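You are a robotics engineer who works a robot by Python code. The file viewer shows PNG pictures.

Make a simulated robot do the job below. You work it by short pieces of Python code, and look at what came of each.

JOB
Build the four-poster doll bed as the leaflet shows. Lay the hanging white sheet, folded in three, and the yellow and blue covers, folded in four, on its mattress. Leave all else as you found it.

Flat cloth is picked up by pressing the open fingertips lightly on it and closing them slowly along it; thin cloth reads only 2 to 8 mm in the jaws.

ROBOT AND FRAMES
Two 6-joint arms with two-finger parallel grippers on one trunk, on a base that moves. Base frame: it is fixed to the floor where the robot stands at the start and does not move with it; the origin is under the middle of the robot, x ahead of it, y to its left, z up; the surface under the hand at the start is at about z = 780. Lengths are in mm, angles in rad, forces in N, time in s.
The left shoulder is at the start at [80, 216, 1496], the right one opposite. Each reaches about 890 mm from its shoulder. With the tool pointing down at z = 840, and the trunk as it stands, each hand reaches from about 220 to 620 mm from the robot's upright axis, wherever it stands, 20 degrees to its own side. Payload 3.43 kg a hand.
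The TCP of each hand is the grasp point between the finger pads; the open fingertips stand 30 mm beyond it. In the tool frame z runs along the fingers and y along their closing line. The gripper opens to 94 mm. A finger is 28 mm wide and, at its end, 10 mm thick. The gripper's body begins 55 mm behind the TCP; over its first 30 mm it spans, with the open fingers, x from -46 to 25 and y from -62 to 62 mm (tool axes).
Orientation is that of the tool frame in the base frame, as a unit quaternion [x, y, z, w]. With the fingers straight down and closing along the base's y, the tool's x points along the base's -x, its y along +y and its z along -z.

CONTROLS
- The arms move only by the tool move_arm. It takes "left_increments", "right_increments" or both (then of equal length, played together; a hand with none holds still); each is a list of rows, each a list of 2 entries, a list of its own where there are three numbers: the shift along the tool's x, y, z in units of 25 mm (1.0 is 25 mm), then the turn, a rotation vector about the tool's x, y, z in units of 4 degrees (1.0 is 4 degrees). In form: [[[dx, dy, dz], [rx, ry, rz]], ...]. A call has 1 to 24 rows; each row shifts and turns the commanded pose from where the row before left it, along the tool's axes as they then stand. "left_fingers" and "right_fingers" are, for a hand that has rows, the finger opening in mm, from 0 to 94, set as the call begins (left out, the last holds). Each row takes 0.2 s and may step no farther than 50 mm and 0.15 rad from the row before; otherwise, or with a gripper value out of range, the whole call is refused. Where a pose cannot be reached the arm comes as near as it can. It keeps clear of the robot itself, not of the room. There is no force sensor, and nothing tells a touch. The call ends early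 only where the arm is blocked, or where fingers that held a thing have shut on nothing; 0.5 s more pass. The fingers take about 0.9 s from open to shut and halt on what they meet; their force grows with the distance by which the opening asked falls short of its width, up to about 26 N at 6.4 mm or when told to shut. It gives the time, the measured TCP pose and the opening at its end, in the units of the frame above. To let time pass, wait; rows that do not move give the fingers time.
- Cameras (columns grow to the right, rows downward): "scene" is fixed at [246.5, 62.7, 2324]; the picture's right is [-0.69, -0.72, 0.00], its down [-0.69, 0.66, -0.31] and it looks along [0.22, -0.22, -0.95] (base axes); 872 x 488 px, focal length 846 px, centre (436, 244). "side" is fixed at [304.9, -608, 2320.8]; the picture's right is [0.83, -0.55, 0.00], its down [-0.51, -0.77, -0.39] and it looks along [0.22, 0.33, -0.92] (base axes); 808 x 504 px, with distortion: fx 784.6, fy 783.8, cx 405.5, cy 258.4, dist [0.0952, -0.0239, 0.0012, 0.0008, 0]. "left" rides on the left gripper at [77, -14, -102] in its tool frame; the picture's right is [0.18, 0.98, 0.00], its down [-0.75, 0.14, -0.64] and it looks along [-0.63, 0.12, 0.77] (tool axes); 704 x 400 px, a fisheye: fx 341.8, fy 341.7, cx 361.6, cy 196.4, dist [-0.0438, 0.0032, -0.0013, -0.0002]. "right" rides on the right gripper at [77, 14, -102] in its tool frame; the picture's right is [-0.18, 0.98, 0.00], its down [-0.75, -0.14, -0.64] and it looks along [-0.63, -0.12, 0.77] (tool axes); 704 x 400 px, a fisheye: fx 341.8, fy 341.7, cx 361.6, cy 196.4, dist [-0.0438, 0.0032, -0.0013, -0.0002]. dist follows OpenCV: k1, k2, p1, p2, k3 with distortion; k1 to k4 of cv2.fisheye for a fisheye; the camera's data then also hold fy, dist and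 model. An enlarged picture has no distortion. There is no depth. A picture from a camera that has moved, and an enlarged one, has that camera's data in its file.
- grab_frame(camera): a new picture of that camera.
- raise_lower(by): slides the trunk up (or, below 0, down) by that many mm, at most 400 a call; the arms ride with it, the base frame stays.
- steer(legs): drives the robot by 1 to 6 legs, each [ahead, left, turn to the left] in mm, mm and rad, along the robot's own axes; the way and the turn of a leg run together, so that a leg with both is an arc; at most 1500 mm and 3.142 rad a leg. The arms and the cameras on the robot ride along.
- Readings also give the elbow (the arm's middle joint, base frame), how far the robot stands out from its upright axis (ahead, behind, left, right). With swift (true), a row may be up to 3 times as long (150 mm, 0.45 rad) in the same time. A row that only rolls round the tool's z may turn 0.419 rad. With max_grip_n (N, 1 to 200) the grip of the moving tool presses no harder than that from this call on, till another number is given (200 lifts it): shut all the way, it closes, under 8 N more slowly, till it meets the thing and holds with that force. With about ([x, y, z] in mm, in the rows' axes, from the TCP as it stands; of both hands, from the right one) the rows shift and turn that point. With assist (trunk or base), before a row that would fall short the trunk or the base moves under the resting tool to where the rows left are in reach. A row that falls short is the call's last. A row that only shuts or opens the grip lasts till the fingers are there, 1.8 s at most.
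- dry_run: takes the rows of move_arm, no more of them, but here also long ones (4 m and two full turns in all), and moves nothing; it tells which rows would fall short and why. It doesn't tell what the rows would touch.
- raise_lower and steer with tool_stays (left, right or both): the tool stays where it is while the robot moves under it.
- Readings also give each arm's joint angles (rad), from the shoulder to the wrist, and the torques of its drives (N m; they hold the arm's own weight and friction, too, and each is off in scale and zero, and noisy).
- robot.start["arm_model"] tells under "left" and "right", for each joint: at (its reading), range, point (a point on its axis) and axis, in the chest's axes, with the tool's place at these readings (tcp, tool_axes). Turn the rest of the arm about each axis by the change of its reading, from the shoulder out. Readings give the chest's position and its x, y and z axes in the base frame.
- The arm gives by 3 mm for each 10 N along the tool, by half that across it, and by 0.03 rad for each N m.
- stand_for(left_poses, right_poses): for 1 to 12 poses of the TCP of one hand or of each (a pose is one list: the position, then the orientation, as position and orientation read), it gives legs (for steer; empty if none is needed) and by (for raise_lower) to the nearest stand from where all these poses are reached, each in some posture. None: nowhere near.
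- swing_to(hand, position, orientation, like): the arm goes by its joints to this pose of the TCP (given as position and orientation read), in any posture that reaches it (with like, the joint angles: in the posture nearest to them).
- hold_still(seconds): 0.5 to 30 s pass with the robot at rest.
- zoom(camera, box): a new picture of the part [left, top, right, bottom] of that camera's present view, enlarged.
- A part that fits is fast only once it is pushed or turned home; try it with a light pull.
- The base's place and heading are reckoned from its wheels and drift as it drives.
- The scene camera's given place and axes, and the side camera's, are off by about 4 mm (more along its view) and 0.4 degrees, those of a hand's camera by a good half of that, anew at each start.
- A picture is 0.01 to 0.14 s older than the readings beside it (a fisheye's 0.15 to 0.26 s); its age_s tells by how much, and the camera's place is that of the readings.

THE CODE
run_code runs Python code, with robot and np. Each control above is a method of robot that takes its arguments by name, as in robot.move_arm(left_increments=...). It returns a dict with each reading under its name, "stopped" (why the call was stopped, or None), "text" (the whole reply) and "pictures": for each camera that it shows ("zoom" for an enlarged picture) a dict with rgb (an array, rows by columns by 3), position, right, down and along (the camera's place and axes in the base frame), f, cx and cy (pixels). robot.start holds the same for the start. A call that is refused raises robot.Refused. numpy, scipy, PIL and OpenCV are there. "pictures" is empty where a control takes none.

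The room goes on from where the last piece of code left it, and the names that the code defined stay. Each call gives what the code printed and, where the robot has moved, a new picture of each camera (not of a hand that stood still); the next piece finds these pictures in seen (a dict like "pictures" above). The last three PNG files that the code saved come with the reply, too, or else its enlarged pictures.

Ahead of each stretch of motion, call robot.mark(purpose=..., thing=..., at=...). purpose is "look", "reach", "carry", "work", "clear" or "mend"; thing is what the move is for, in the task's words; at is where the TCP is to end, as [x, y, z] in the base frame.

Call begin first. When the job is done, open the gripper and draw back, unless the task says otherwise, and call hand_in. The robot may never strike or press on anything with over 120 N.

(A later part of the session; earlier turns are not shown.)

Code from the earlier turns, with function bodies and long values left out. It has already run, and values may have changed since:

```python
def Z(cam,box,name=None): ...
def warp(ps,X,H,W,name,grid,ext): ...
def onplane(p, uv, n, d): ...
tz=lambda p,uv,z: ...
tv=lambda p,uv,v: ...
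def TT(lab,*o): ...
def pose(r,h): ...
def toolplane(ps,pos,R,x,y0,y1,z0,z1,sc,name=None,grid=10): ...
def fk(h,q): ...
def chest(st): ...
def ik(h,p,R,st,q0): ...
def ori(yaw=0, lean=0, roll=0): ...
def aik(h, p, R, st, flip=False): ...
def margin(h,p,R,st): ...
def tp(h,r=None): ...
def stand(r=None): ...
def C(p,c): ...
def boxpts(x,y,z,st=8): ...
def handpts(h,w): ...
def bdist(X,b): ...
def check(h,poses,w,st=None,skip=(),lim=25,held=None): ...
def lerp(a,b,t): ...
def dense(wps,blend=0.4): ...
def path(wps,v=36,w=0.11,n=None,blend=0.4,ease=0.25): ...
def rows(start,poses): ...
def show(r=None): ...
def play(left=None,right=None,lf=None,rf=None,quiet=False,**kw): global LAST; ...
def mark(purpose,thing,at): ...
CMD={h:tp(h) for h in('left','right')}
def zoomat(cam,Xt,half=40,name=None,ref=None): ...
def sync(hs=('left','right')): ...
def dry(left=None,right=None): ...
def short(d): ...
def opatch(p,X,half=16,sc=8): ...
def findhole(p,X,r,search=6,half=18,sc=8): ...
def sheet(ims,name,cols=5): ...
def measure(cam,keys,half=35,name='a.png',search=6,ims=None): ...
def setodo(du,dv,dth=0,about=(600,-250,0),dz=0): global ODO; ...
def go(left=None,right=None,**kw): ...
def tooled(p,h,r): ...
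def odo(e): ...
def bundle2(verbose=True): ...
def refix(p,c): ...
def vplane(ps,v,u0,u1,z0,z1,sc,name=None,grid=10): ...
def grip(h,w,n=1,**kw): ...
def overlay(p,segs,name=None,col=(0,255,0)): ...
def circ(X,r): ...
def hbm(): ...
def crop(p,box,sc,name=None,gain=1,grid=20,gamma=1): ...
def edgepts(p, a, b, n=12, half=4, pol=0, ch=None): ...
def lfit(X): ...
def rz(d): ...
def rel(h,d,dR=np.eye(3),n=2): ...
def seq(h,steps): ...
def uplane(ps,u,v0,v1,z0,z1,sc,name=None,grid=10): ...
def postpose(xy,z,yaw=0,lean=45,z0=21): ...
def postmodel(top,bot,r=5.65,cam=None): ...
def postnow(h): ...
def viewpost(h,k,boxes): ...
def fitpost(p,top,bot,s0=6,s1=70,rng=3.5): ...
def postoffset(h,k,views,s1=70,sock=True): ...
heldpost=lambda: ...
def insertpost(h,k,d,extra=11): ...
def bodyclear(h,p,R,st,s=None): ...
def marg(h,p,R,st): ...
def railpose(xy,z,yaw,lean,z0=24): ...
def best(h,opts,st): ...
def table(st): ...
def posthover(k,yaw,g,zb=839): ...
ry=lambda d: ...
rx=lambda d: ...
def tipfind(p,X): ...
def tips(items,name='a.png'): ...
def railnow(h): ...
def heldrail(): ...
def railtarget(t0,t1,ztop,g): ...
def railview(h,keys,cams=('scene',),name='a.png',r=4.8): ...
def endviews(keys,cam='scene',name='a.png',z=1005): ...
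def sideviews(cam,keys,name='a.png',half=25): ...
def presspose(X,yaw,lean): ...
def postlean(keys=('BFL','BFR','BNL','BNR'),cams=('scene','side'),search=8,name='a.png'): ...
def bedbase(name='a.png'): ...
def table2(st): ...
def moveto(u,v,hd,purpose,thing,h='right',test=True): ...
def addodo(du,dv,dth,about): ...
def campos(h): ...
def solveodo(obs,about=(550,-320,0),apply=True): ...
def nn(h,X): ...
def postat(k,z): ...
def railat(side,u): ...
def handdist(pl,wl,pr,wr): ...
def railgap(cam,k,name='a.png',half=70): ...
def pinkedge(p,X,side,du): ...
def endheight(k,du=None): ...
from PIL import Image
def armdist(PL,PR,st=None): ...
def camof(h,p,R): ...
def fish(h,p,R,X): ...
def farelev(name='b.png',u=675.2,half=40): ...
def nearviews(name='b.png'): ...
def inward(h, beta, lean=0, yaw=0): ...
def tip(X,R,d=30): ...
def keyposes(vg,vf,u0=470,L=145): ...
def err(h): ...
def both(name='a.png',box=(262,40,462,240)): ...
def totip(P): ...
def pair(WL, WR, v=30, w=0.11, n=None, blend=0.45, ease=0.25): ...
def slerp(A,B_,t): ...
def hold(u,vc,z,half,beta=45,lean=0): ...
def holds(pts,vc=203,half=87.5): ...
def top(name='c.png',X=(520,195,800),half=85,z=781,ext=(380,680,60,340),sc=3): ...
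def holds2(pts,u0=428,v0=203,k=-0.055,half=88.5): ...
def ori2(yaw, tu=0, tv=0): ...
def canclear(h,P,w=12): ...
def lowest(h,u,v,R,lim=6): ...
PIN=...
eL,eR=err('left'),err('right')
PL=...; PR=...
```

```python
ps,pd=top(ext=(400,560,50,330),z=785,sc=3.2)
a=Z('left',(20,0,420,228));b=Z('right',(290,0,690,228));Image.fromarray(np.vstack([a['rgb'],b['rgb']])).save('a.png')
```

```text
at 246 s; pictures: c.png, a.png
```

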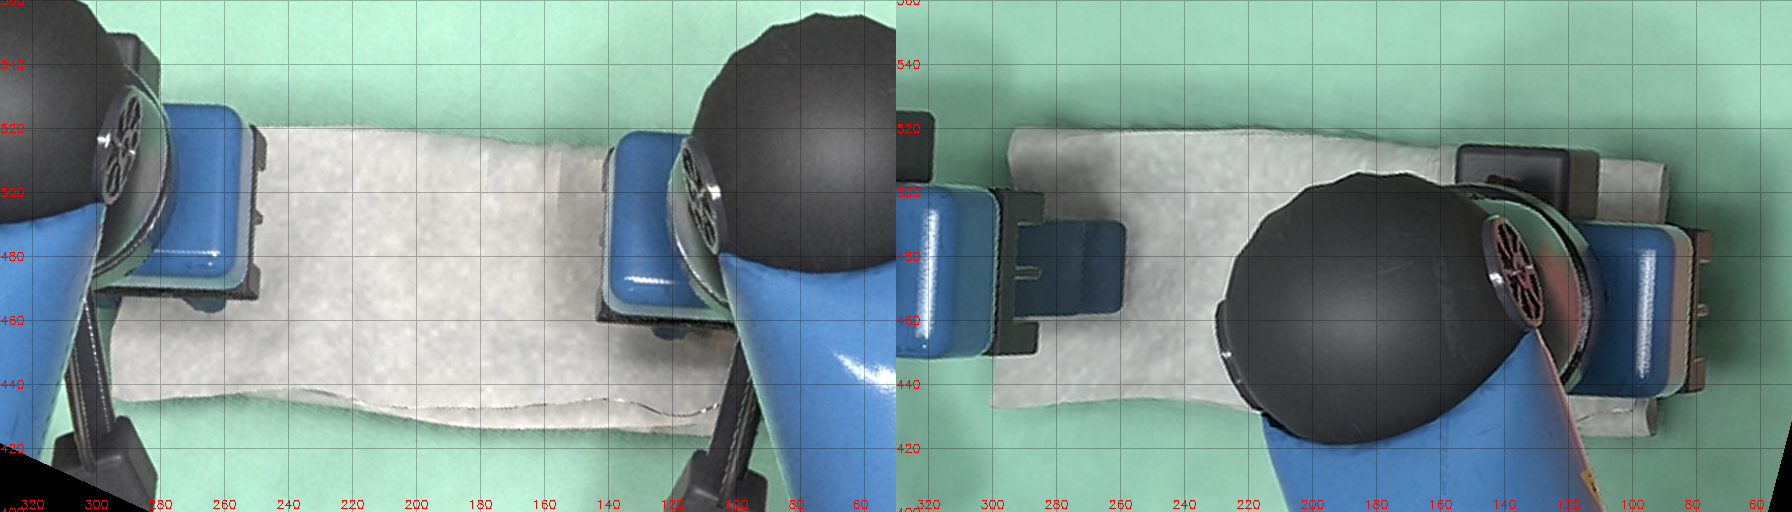

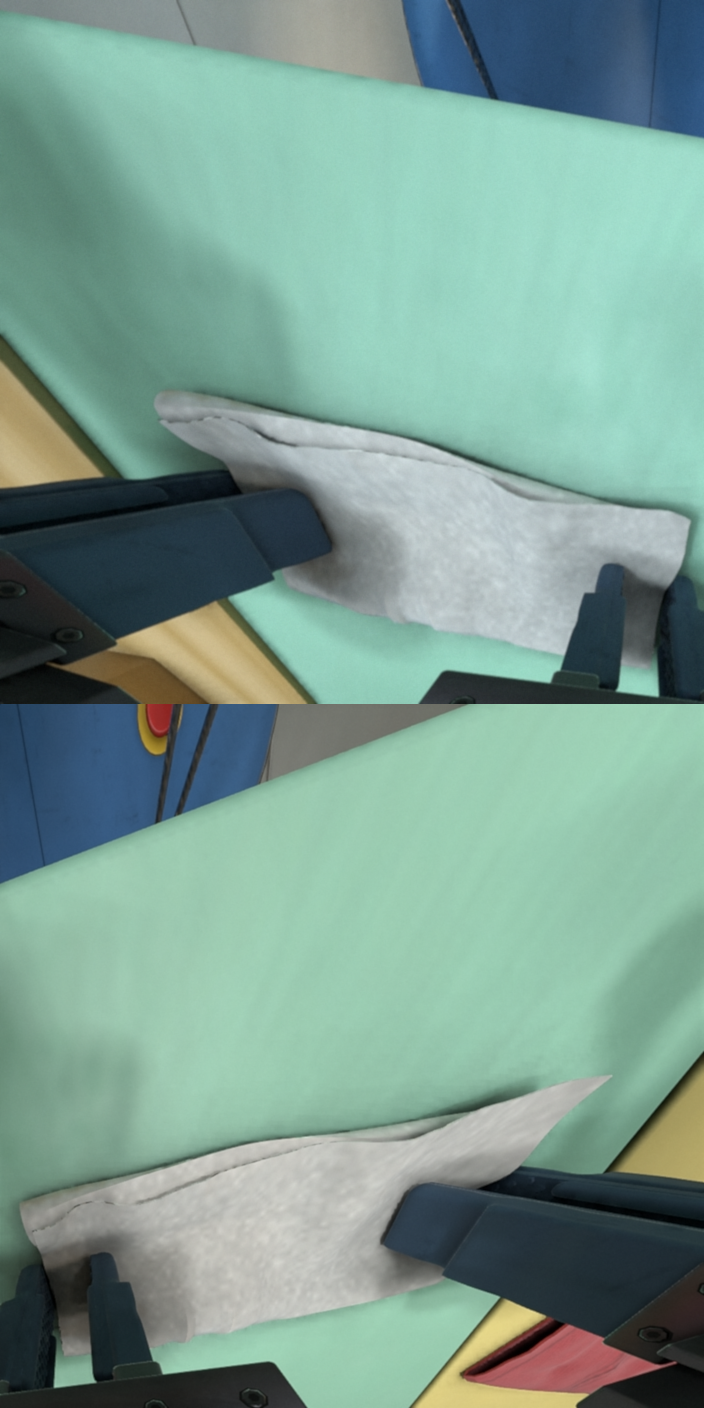

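```python
mark('mend','white sheet',CMD['left'][0]+[0,-9,0])
bL,bR=np.array([-0.2,0.5,-1.1]),np.array([0.1,-0.5,-0.35])   # readings with no load
def at(h,X,R): return tip(np.array(X,float)-(bL if h=='left' else bR),R)
RL,RR=inward('left',88,0,-3),inward('right',88,0,-3)
PL=[at('left',[477.4,274.5,786],inward('left',85,0,-3)),at('left',[477.2,270.5,787],inward('left',87,0,-3)),at('left',[477.2,270.3,785],RL),at('left',[477.2,270.3,783],RL),at('left',[477.2,270.3,781.3],RL)]
PR=[at('right',[468,106.5,786],inward('right',85,0,-3)),at('right',[468.2,110.7,787],inward('right',87,0,-3)),at('right',[468.2,111,785],RR),at('right',[468.2,111,783],RR),at('right',[468.2,111,781.3],RR)]
print(armdist(PL,PR))
go(PL,PR,lf=40,rf=40)
print(totip(tp('left'))[0],totip(tp('right'))[0])
both(box=(252,20,472,240));
```

```text
[87, 72, 69, 69, 69]
left [477.16 271.37 812.  ] err [-0.3   0.52 -0.38] [-0.09 -0.06  0.13] w 39.7 tq [-0.62, 8.58, -0.25, 7.79, 0.0, 0.24, -0.02]
right [468.   109.76 812.2 ] err [-0.04 -0.69  0.57] [-0.05  0.27  0.14] w 39.7 tq [0.4, 9.13, -0.71, 6.78, 0.24, 0.02, 0.25]
t 246.8 stopped None stand [  41.28  187.48   -0.   1390.3 ]
[477.14 270.28 782.02] [467.91 110.78 782.22]
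at 247 s; pictures: scene, right, left, side, a.png
```

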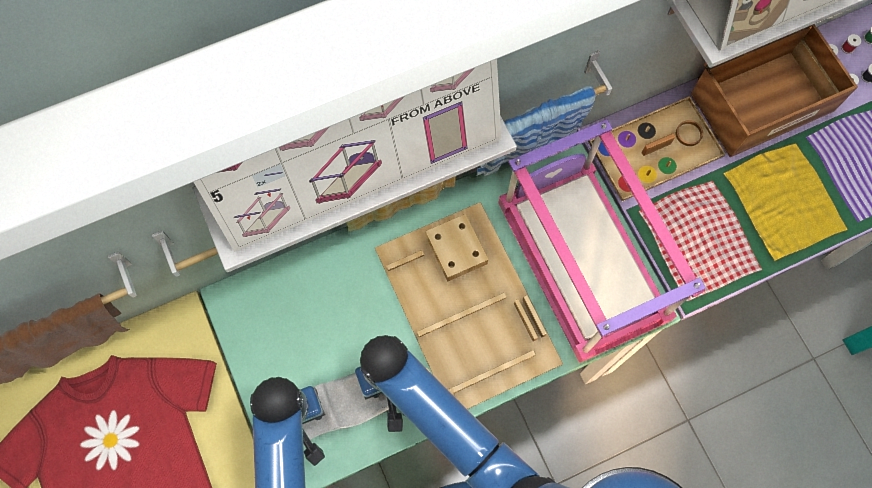

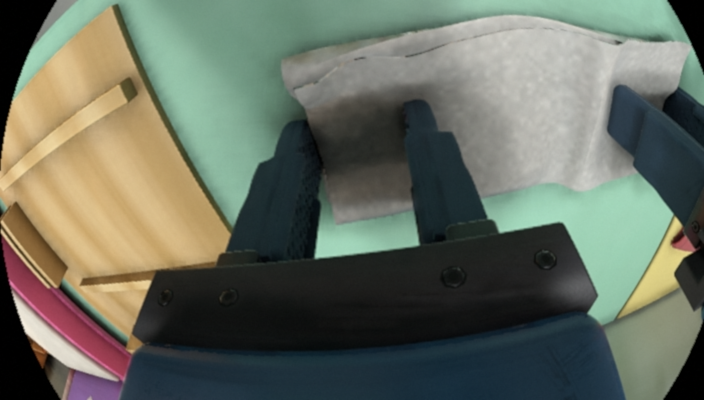

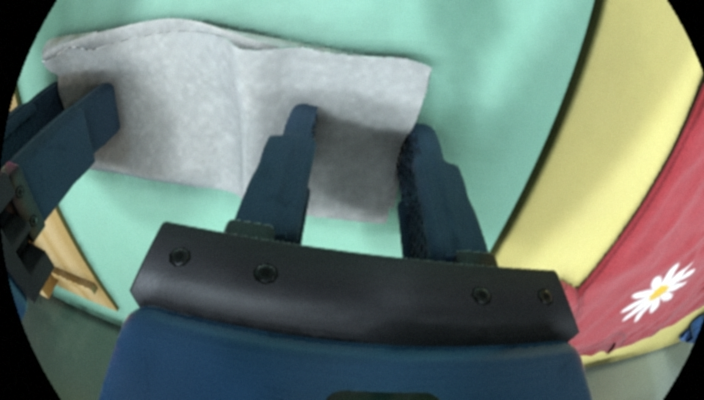

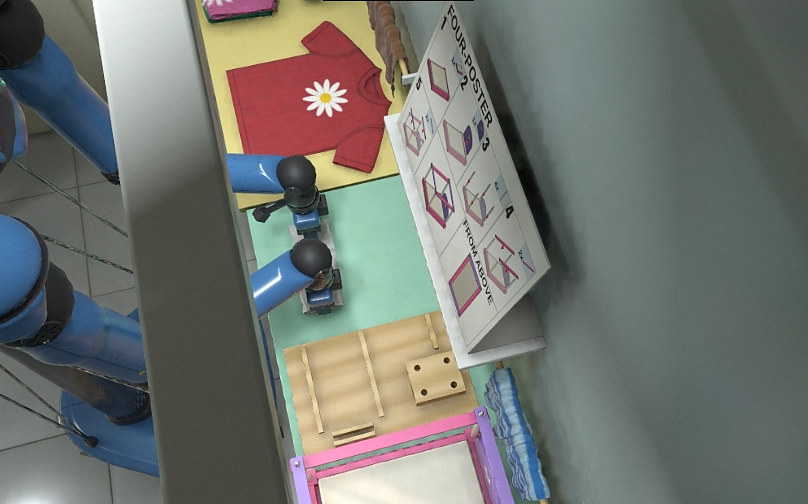

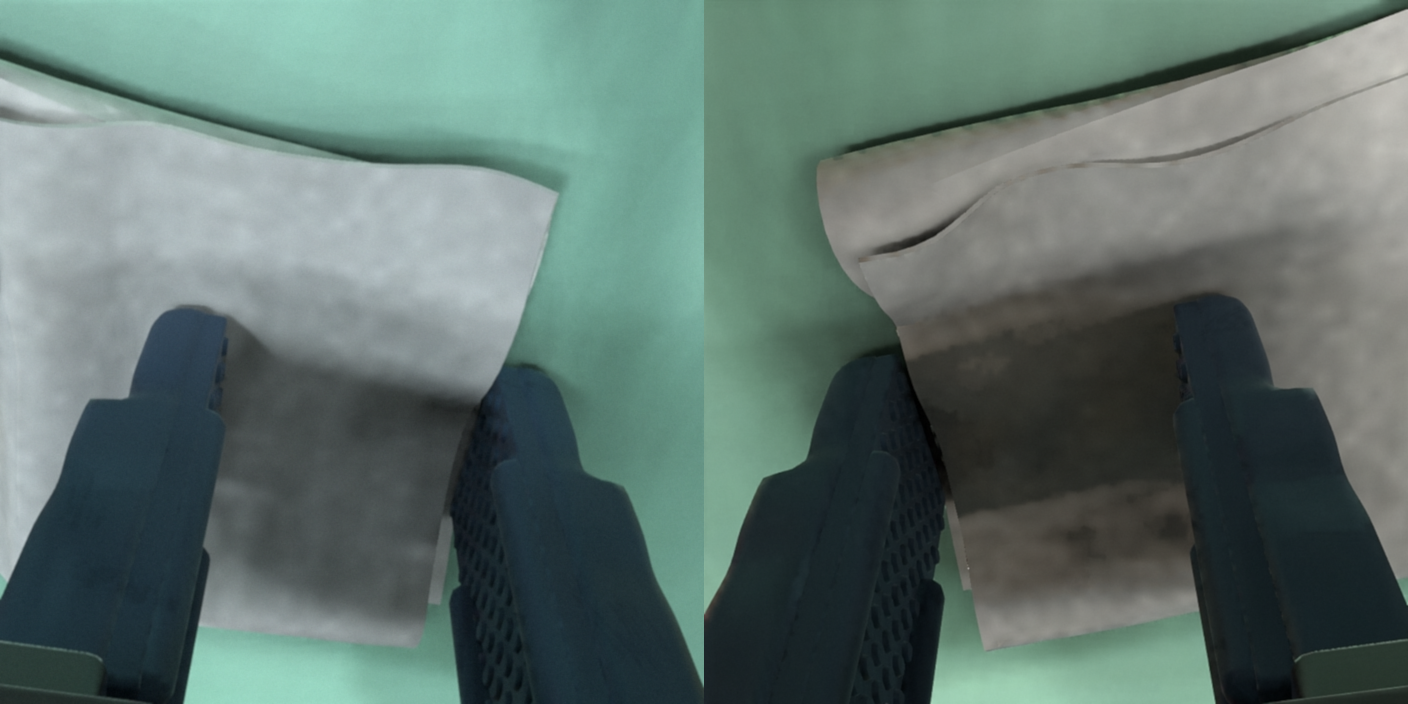

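```python
mark('reach','white sheet',CMD['left'][0]+[0,-6,0])
go(left=seq('left',[([0,0,-1.0],1)]),right=seq('right',[([0,0,-0.8],1)]),quiet=True)
play(left=seq('left',[([0,0,0],2)]),right=seq('right',[([0,0,0],2)]),lf=22,rf=22)
print(totip(tp('left'))[0],totip(tp('right'))[0])
both(box=(252,20,472,240));
```

```text
left [476.88 271.27 811.7 ] err [-0.58  0.43  0.32] [ 0.25 -0.01  0.13] w 20.3 tq [-0.99, 7.73, -0.04, 7.23, 0.02, 0.08, -0.02]
right [468.53 110.05 811.9 ] err [ 0.49 -0.4   1.07] [-0.12 -0.09  0.13] w 20.7 tq [1.09, 7.3, -0.68, 6.54, 0.34, -0.13, 0.19]
t 248.7 stopped None stand [  41.16  187.54   -0.   1390.2 ]
[476.83 270.35 781.71] [468.63 111.04 781.92]
at 249 s; pictures: scene, right, left, side, a.png
```

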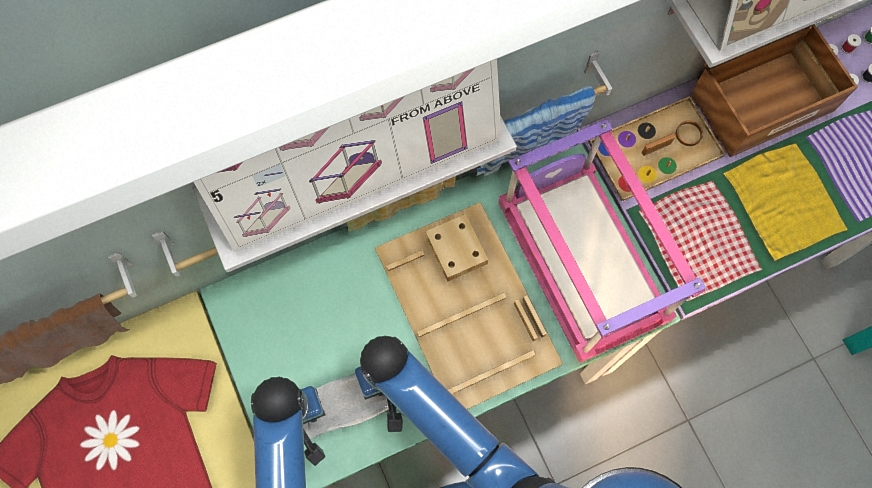

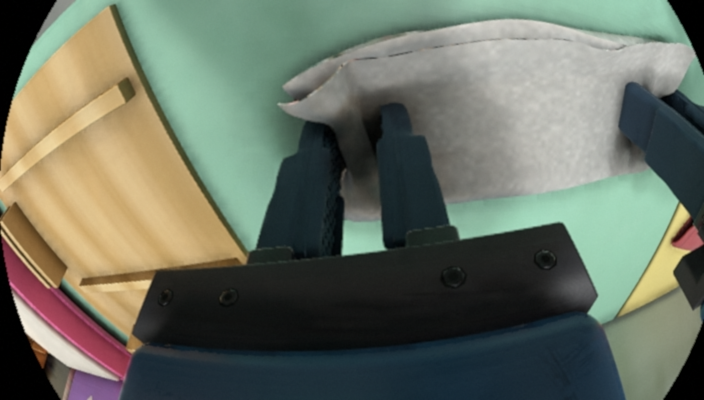

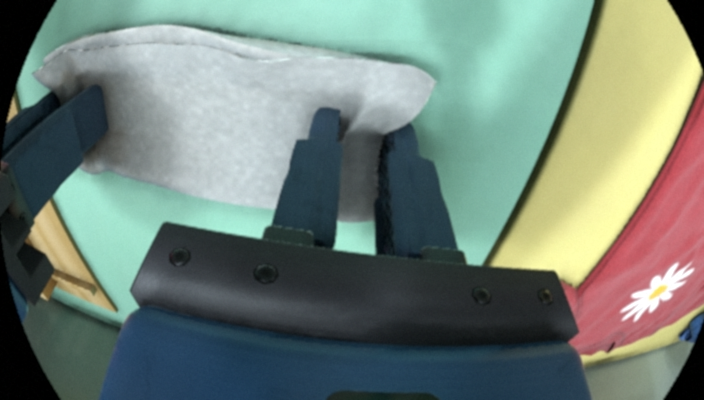

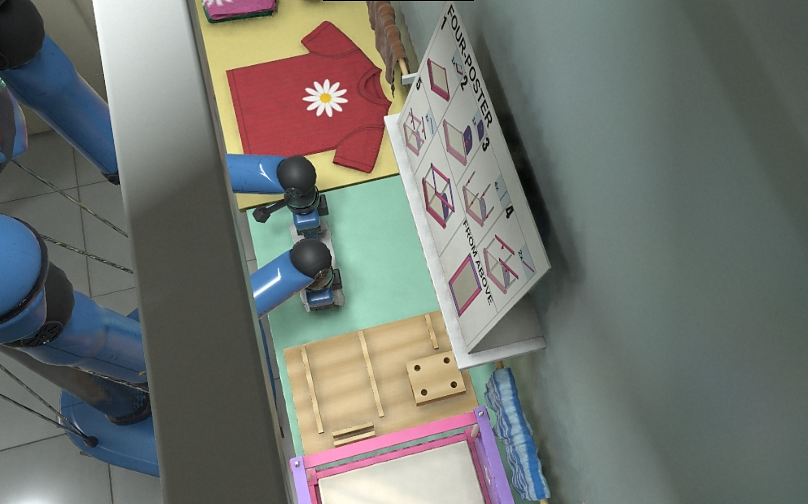

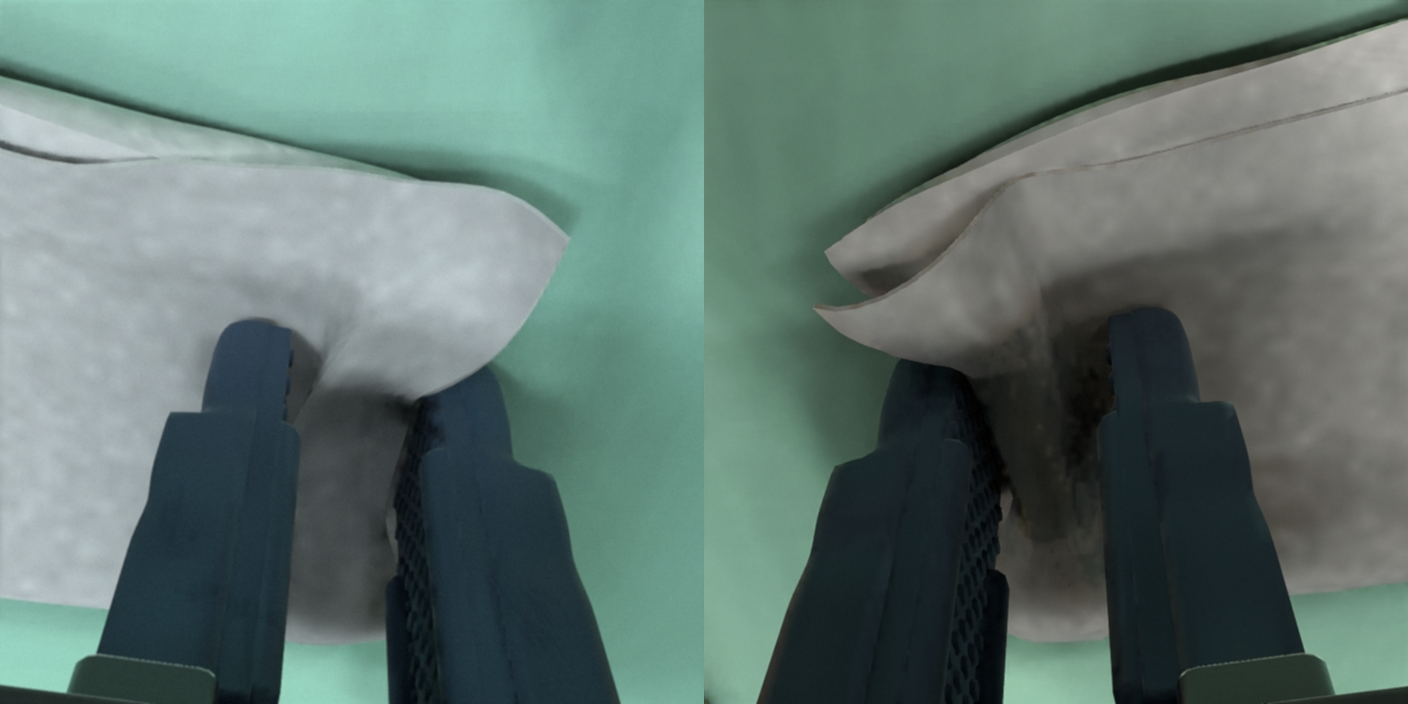

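```python
play(left=seq('left',[([-0.25,-5,0.3],2)]),right=seq('right',[([0.25,5,0.3],2)]),lf=0,rf=0)
both('b.png',box=(252,20,472,240));
mark('carry','white sheet',CMD['left'][0]+[0,0,40])
go(left=seq('left',[([0,0,8],2),([0,0,24],3)]),right=seq('right',[([0,0,8],2),([0,0,24],3)]))
a=Z('left',(20,0,420,228));b=Z('right',(290,0,690,228));Image.fromarray(np.hstack([a['rgb'],b['rgb']])).save('a.png')
ps,pd=top(ext=(400,560,50,330),z=805,sc=3.2)
```

```text
left [476.56 265.54 812.1 ] err [-0.64 -0.3   0.42] [ 0.15 -0.14  0.14] w 7.4 tq [-1.31, 8.13, -0.45, 6.86, -0.04, 0.3, 0.04]
right [468.74 114.9  812.2 ] err [ 0.44 -0.56  1.07] [0.21 0.07 0.02] w 2.9 tq [0.77, 8.08, -0.8, 7.37, 0.1, -0.12, 0.22]
t 250.0 stopped None stand [  41.09  187.41   -0.   1390.2 ]
left [476.75 265.29 842.7 ] err [-0.45 -0.55 -0.98] [ 0.15 -0.14  0.14] w 4.0 tq [-0.55, 9.28, -0.13, 7.9, -0.42, 0.04, -0.05]
right [468.07 114.98 843.2 ] err [-0.22 -0.47  0.07] [0.21 0.07 0.02] w 2.7 tq [2.3, 8.81, -0.71, 8.46, -0.05, -0.46, 0.13]
t 251.4 stopped None stand [  41.73  187.42   -0.   1390.2 ]
at 251 s; pictures: scene, right, left, side, b.png, a.png, c.png
```

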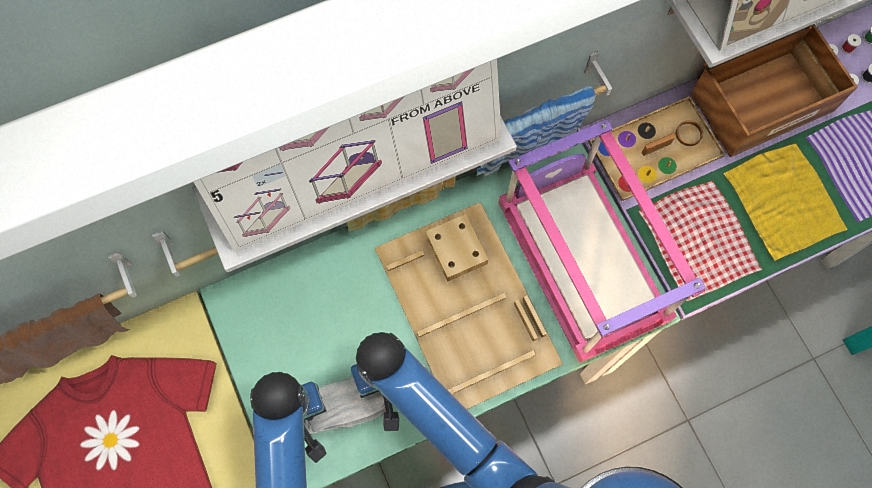

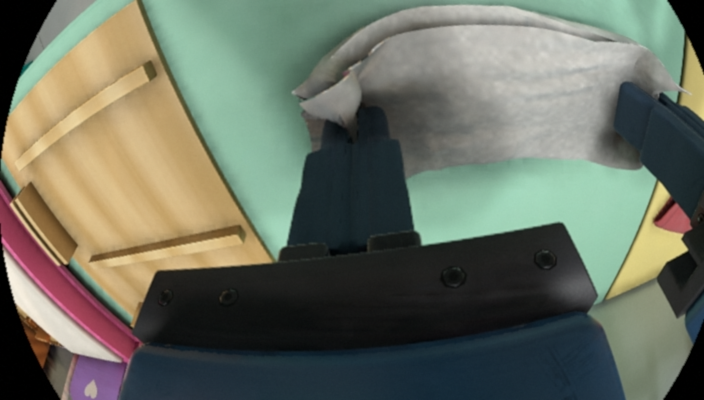

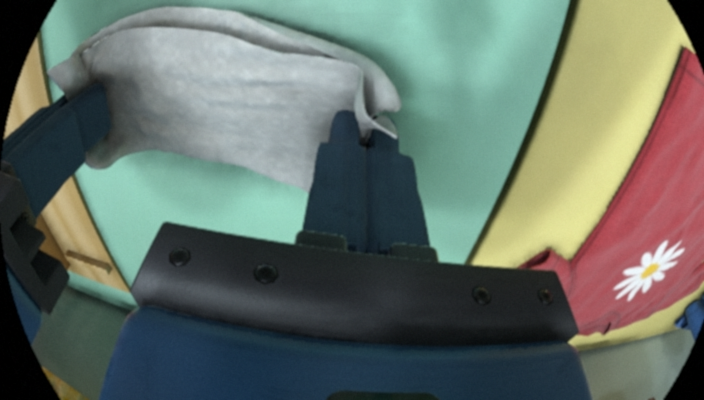

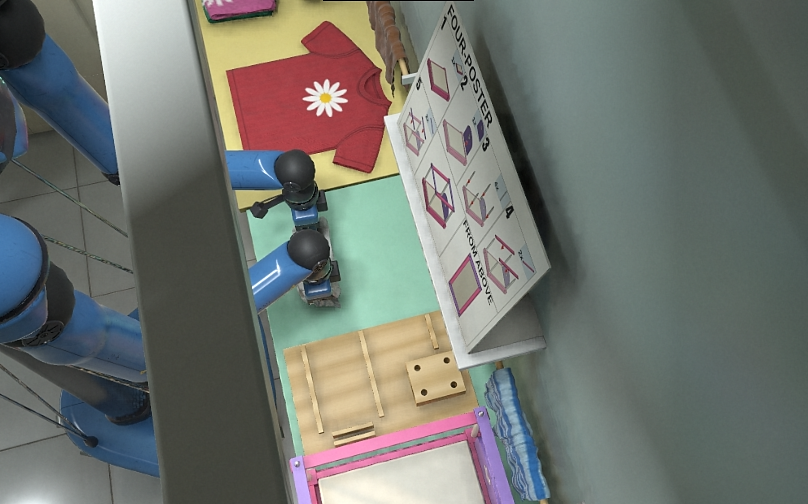

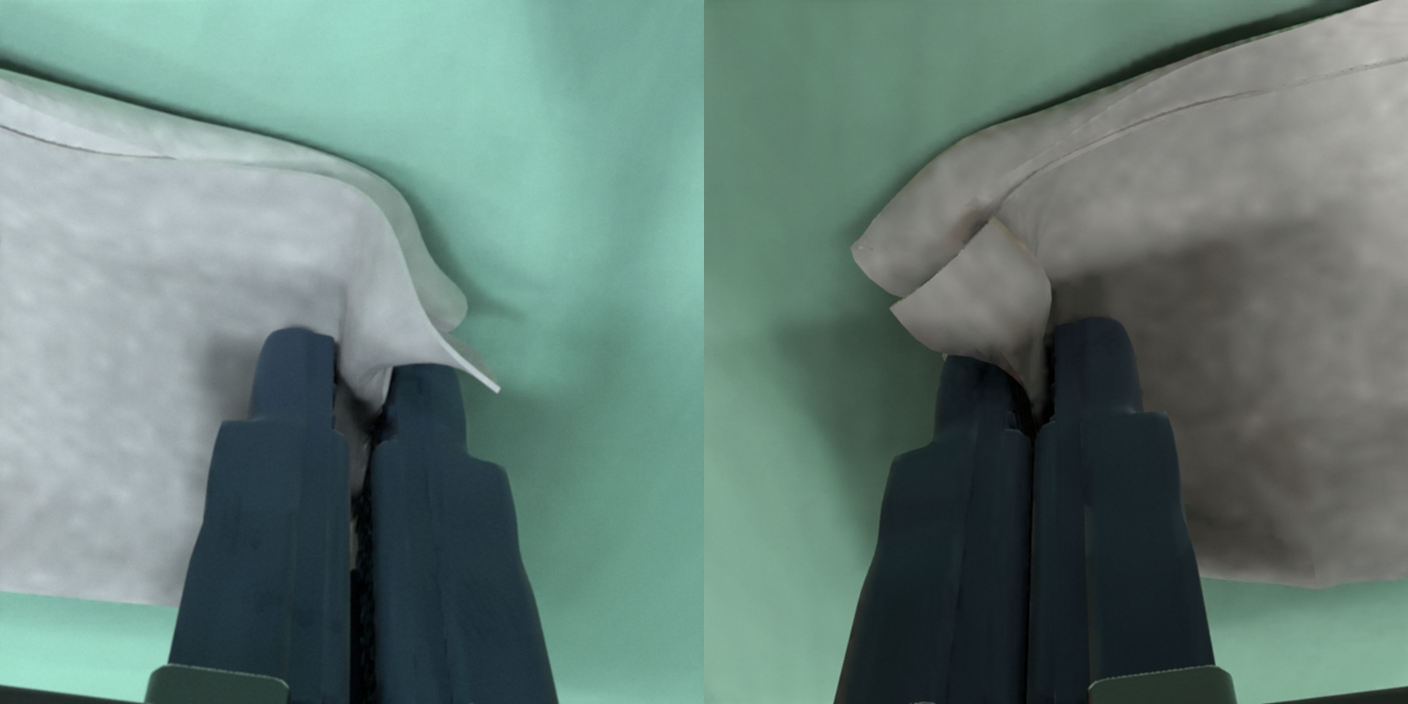

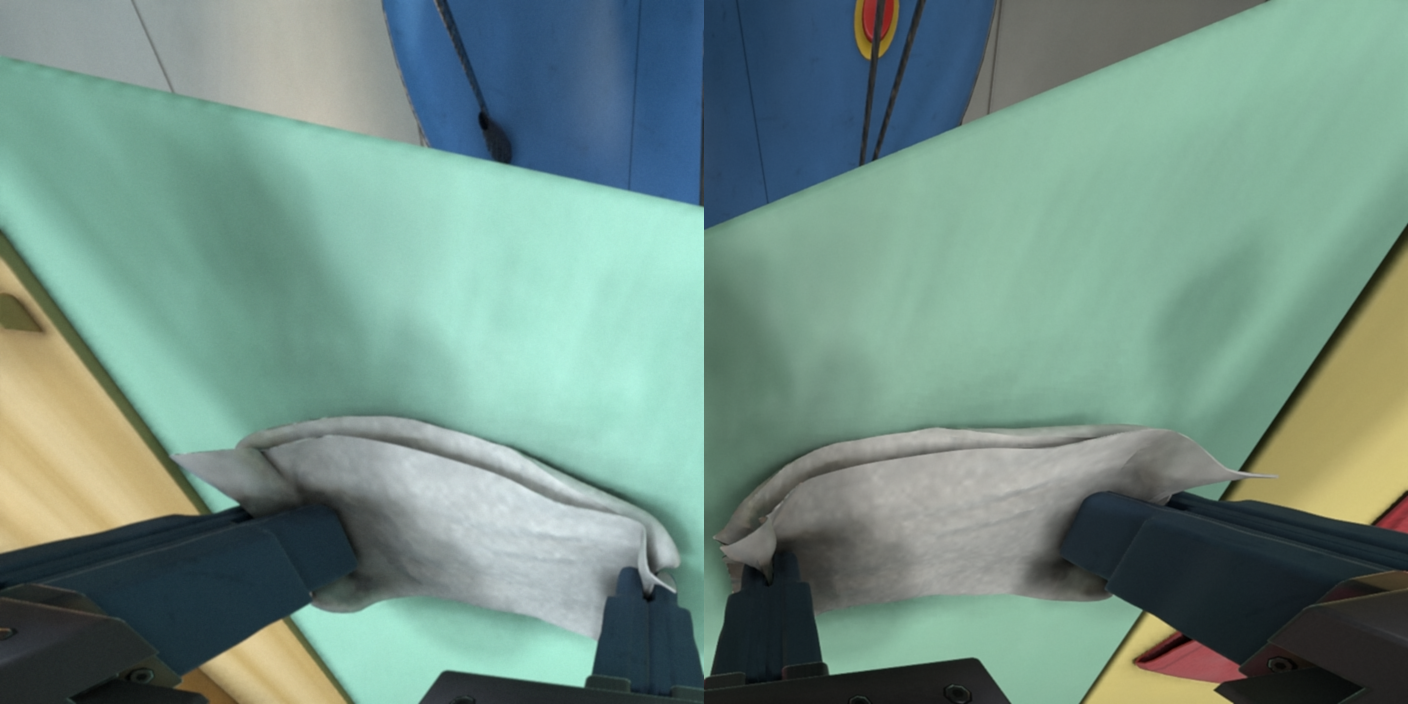

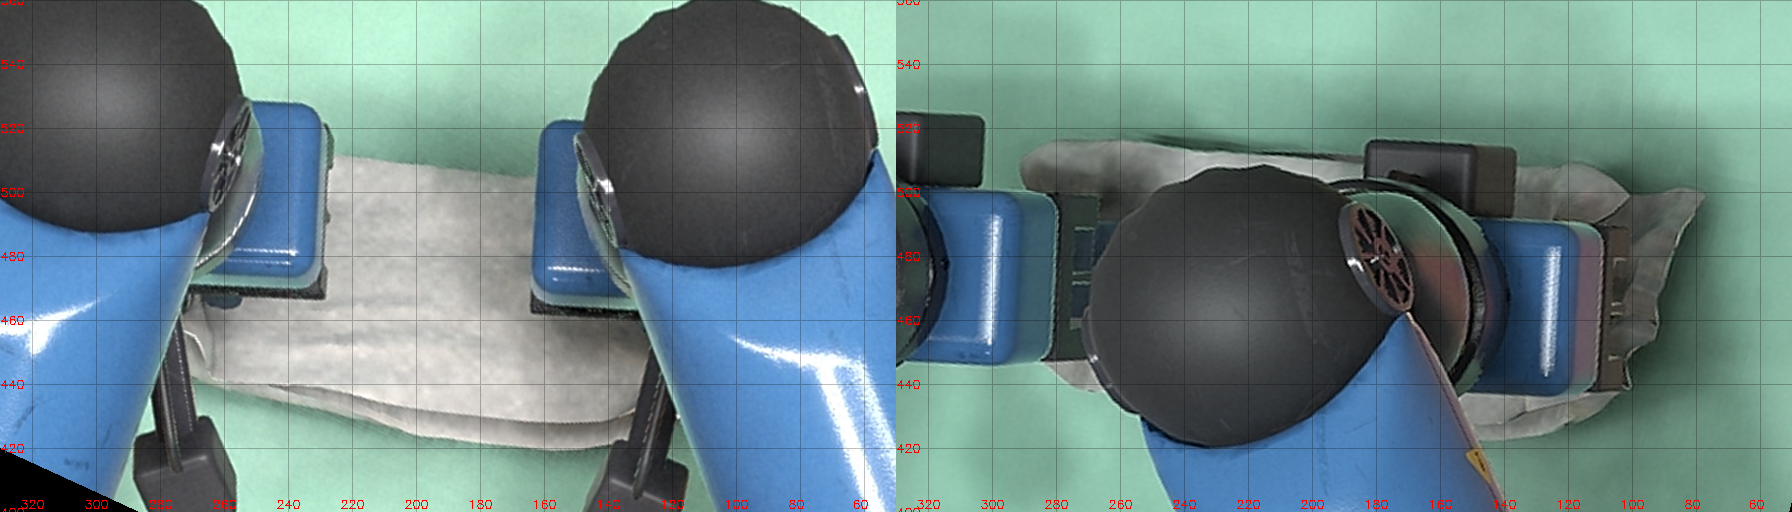

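```python
mark('mend','white sheet',CMD['right'][0]+[0,-10,-25])
go(left=seq('left',[([0,-1,-26],4)]),right=seq('right',[([0,1,-24],4)]),quiet=True)
a=totip(CMD['right'])
PR=[tip(a[0]+[0,-1,2],a[1]),tip(a[0]+[-0.3,-5,8],inward('right',86,0,-3)),tip(a[0]+[-0.6,-11,13],inward('right',84,0,-3)),tip(a[0]+[-0.8,-15,14],inward('right',83,0,-3))]
go(right=PR,rf=48)
print(totip(tp('right'))[0])
both('b.png',box=(232,10,492,270));
ps,pd=top(ext=(400,560,50,330),z=783,sc=3.2)
```

```text
left [477.07 265.3  817.1 ] err [-0.13  0.45 -0.58] [ 0.15 -0.14  0.14] w 4.0 tq [-0.99, 9.08, -0.21, 8.3, -0.08, 0.14, 0.02]
right [466.8   98.42 832.4 ] err [-0.56 -0.43 -0.53] [-0.11  0.08 -0.02] w 48.1 tq [1.09, 8.87, -0.82, 8.93, 0.34, -0.15, 0.17]
t 253.8 stopped None stand [  41.85  187.36   -0.   1390.2 ]
[466.95 102.01 802.62]
at 254 s; pictures: scene, right, left, side, b.png, c.png
```

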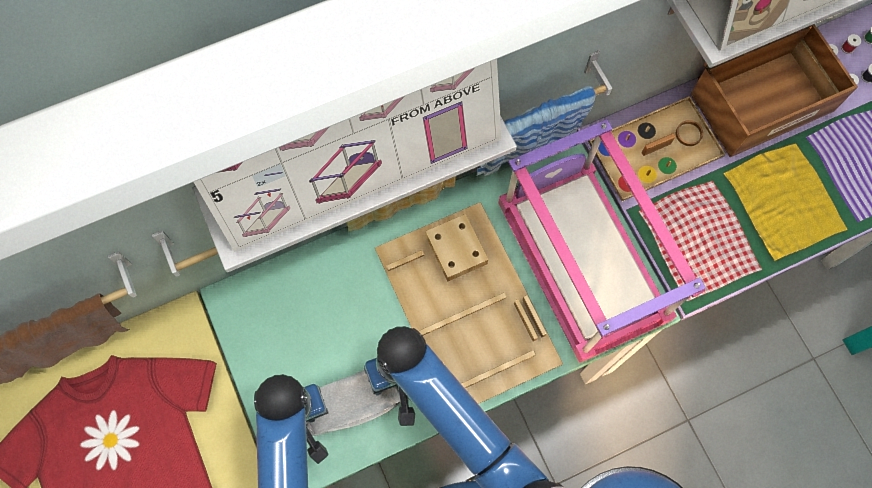

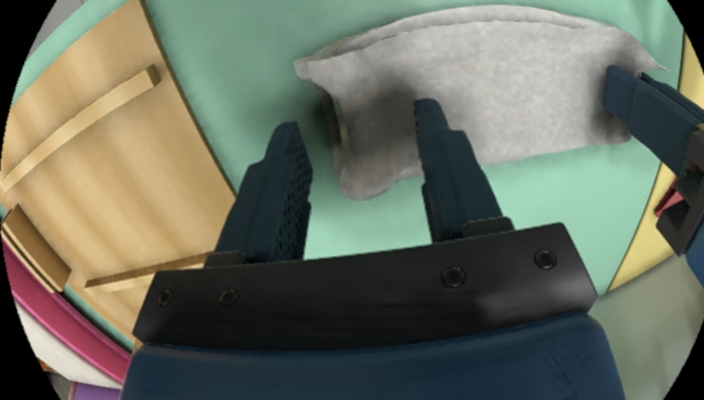

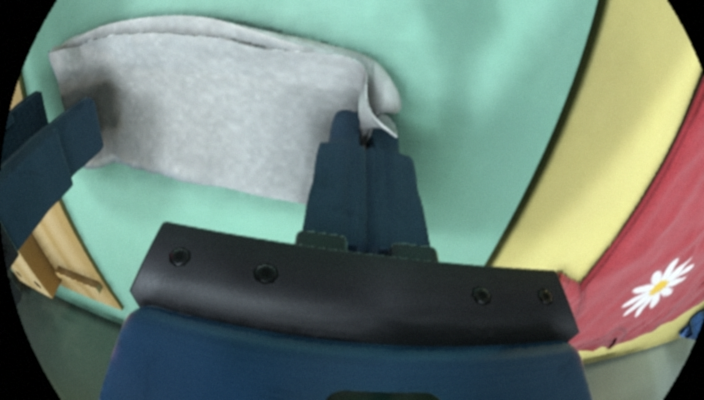

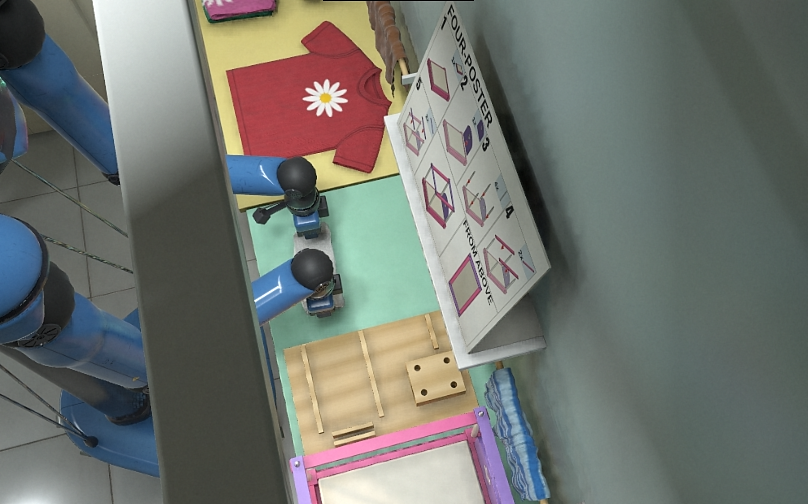

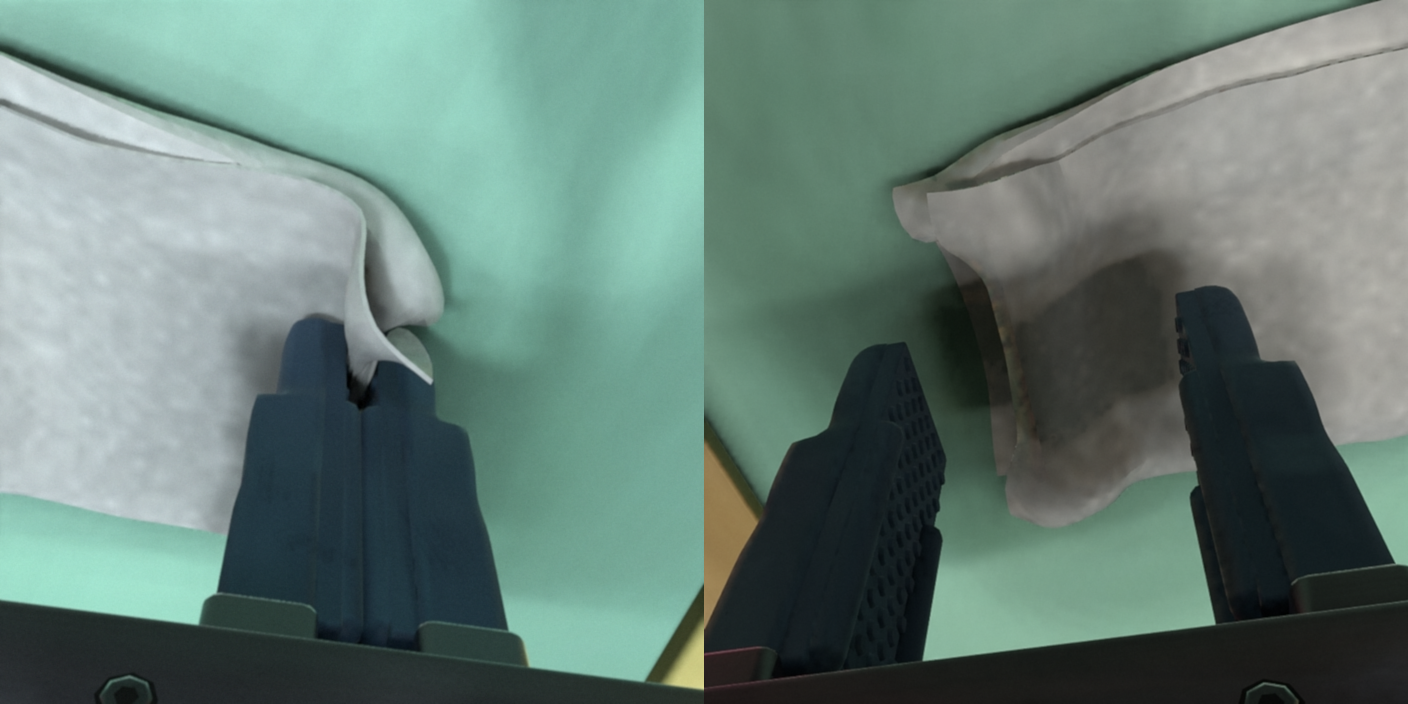

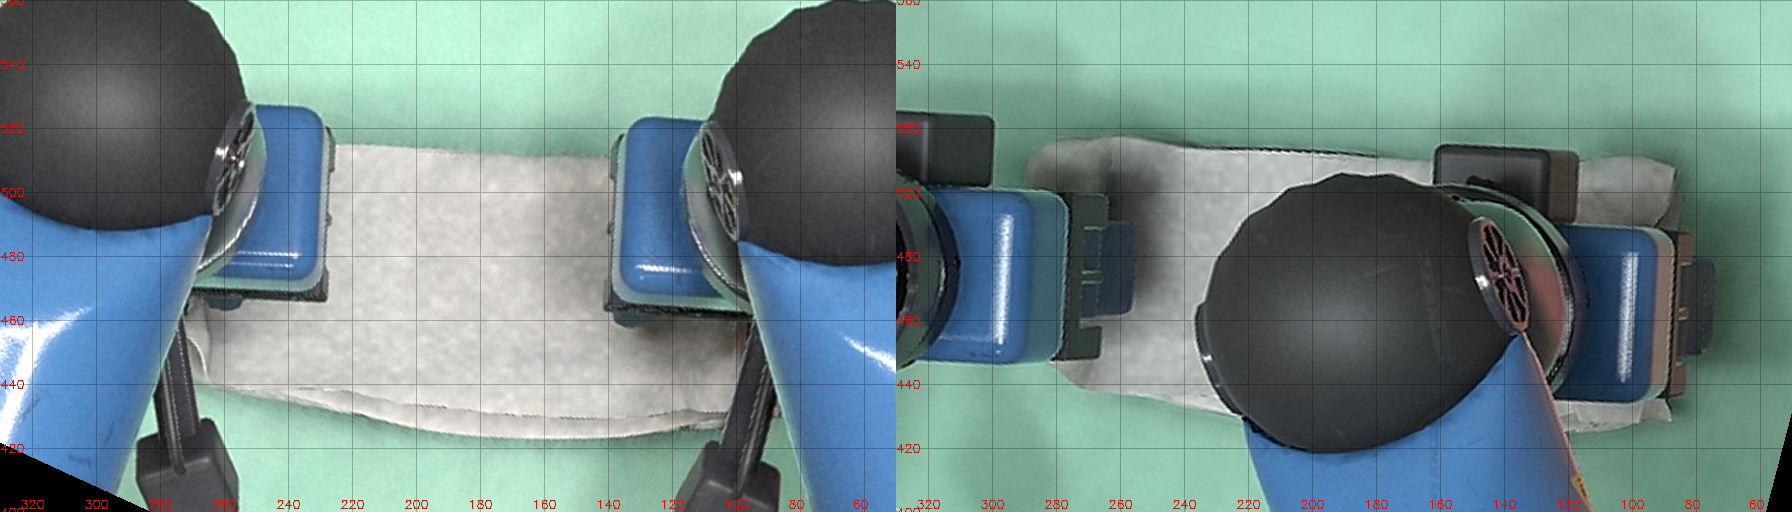

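```python
RR=inward('right',87.2,0,-3)
PR=[at('right',[467.5,103,795],inward('right',85,0,-3)),at('right',[467.7,104,788],inward('right',86.5,0,-3)),at('right',[467.7,104,784],RR),at('right',[467.7,104,780.4],RR)]
go(right=PR)
print(totip(tp('right'))[0])
both('b.png',box=(232,10,492,270));
```

```text
left [476.75 265.29 817.3 ] err [-0.45  0.45 -0.38] [ 0.15 -0.14  0.14] w 4.0 tq [-0.7, 9.05, -0.35, 7.85, -0.01, 0.23, -0.01]
right [467.91 102.2  811.9 ] err [ 0.38 -0.84  1.19] [-0.09 -0.16  0.02] w 48.3 tq [-0.27, 7.89, -0.72, 6.1, 0.7, 0.03, 0.25]
t 254.8 stopped None stand [  41.32  187.39   -0.   1390.3 ]
[468.07 103.62 781.93]
at 255 s; pictures: scene, right, side, b.png
```

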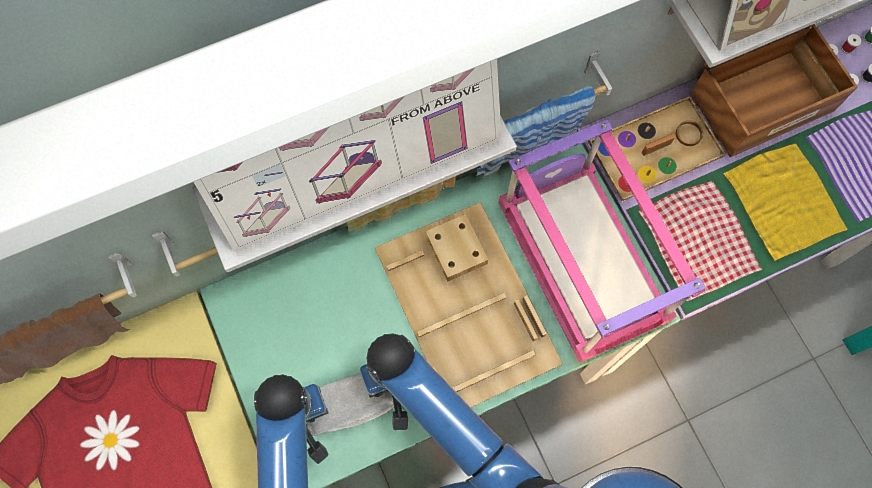

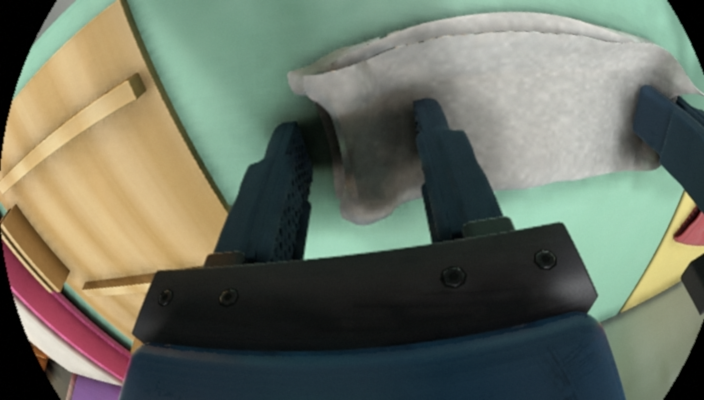

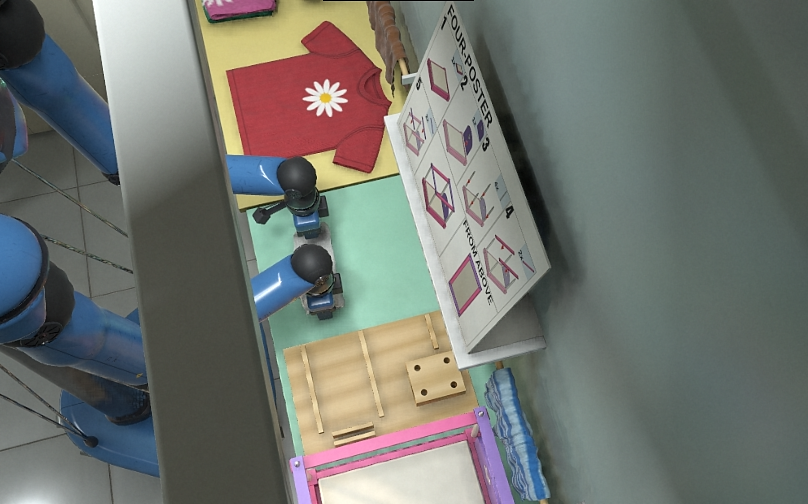

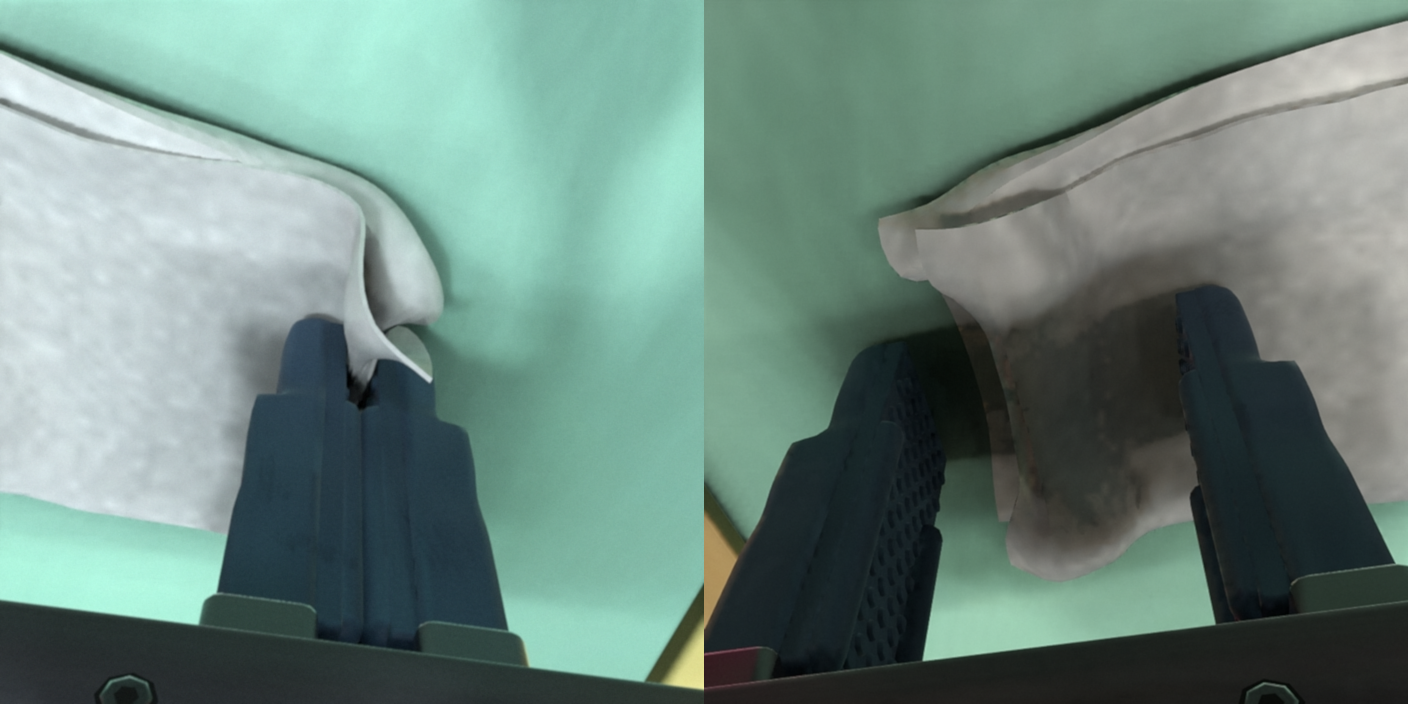

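```python
PR=[at('right',[468.0,109.5,780.4],inward('right',86.2,0,-3)),at('right',[468.3,115,780.4],inward('right',85,0,-3))]
play(right=PR,rf=24)
print(totip(tp('right'))[0])
both('b.png',box=(232,10,492,270));
```

```text
left [476.19 264.78 817.3 ] err [-1.01 -0.07 -0.38] [ 0.26 -0.12  0.13] w 4.0 tq [-1.61, 8.56, -0.28, 8.44, -0.05, 0.2, 0.07]
right [468.15 110.55 811.9 ] err [ 0.08 -2.34  1.26] [-0.83  0.29 -0.22] w 23.2 tq [-1.39, 9.25, -0.72, 6.89, 1.78, 0.92, 0.17]
t 255.9 stopped None stand [  40.88  186.81   -0.   1390.2 ]
[468.14 112.73 781.98]
at 256 s; pictures: scene, right, side, b.png
```

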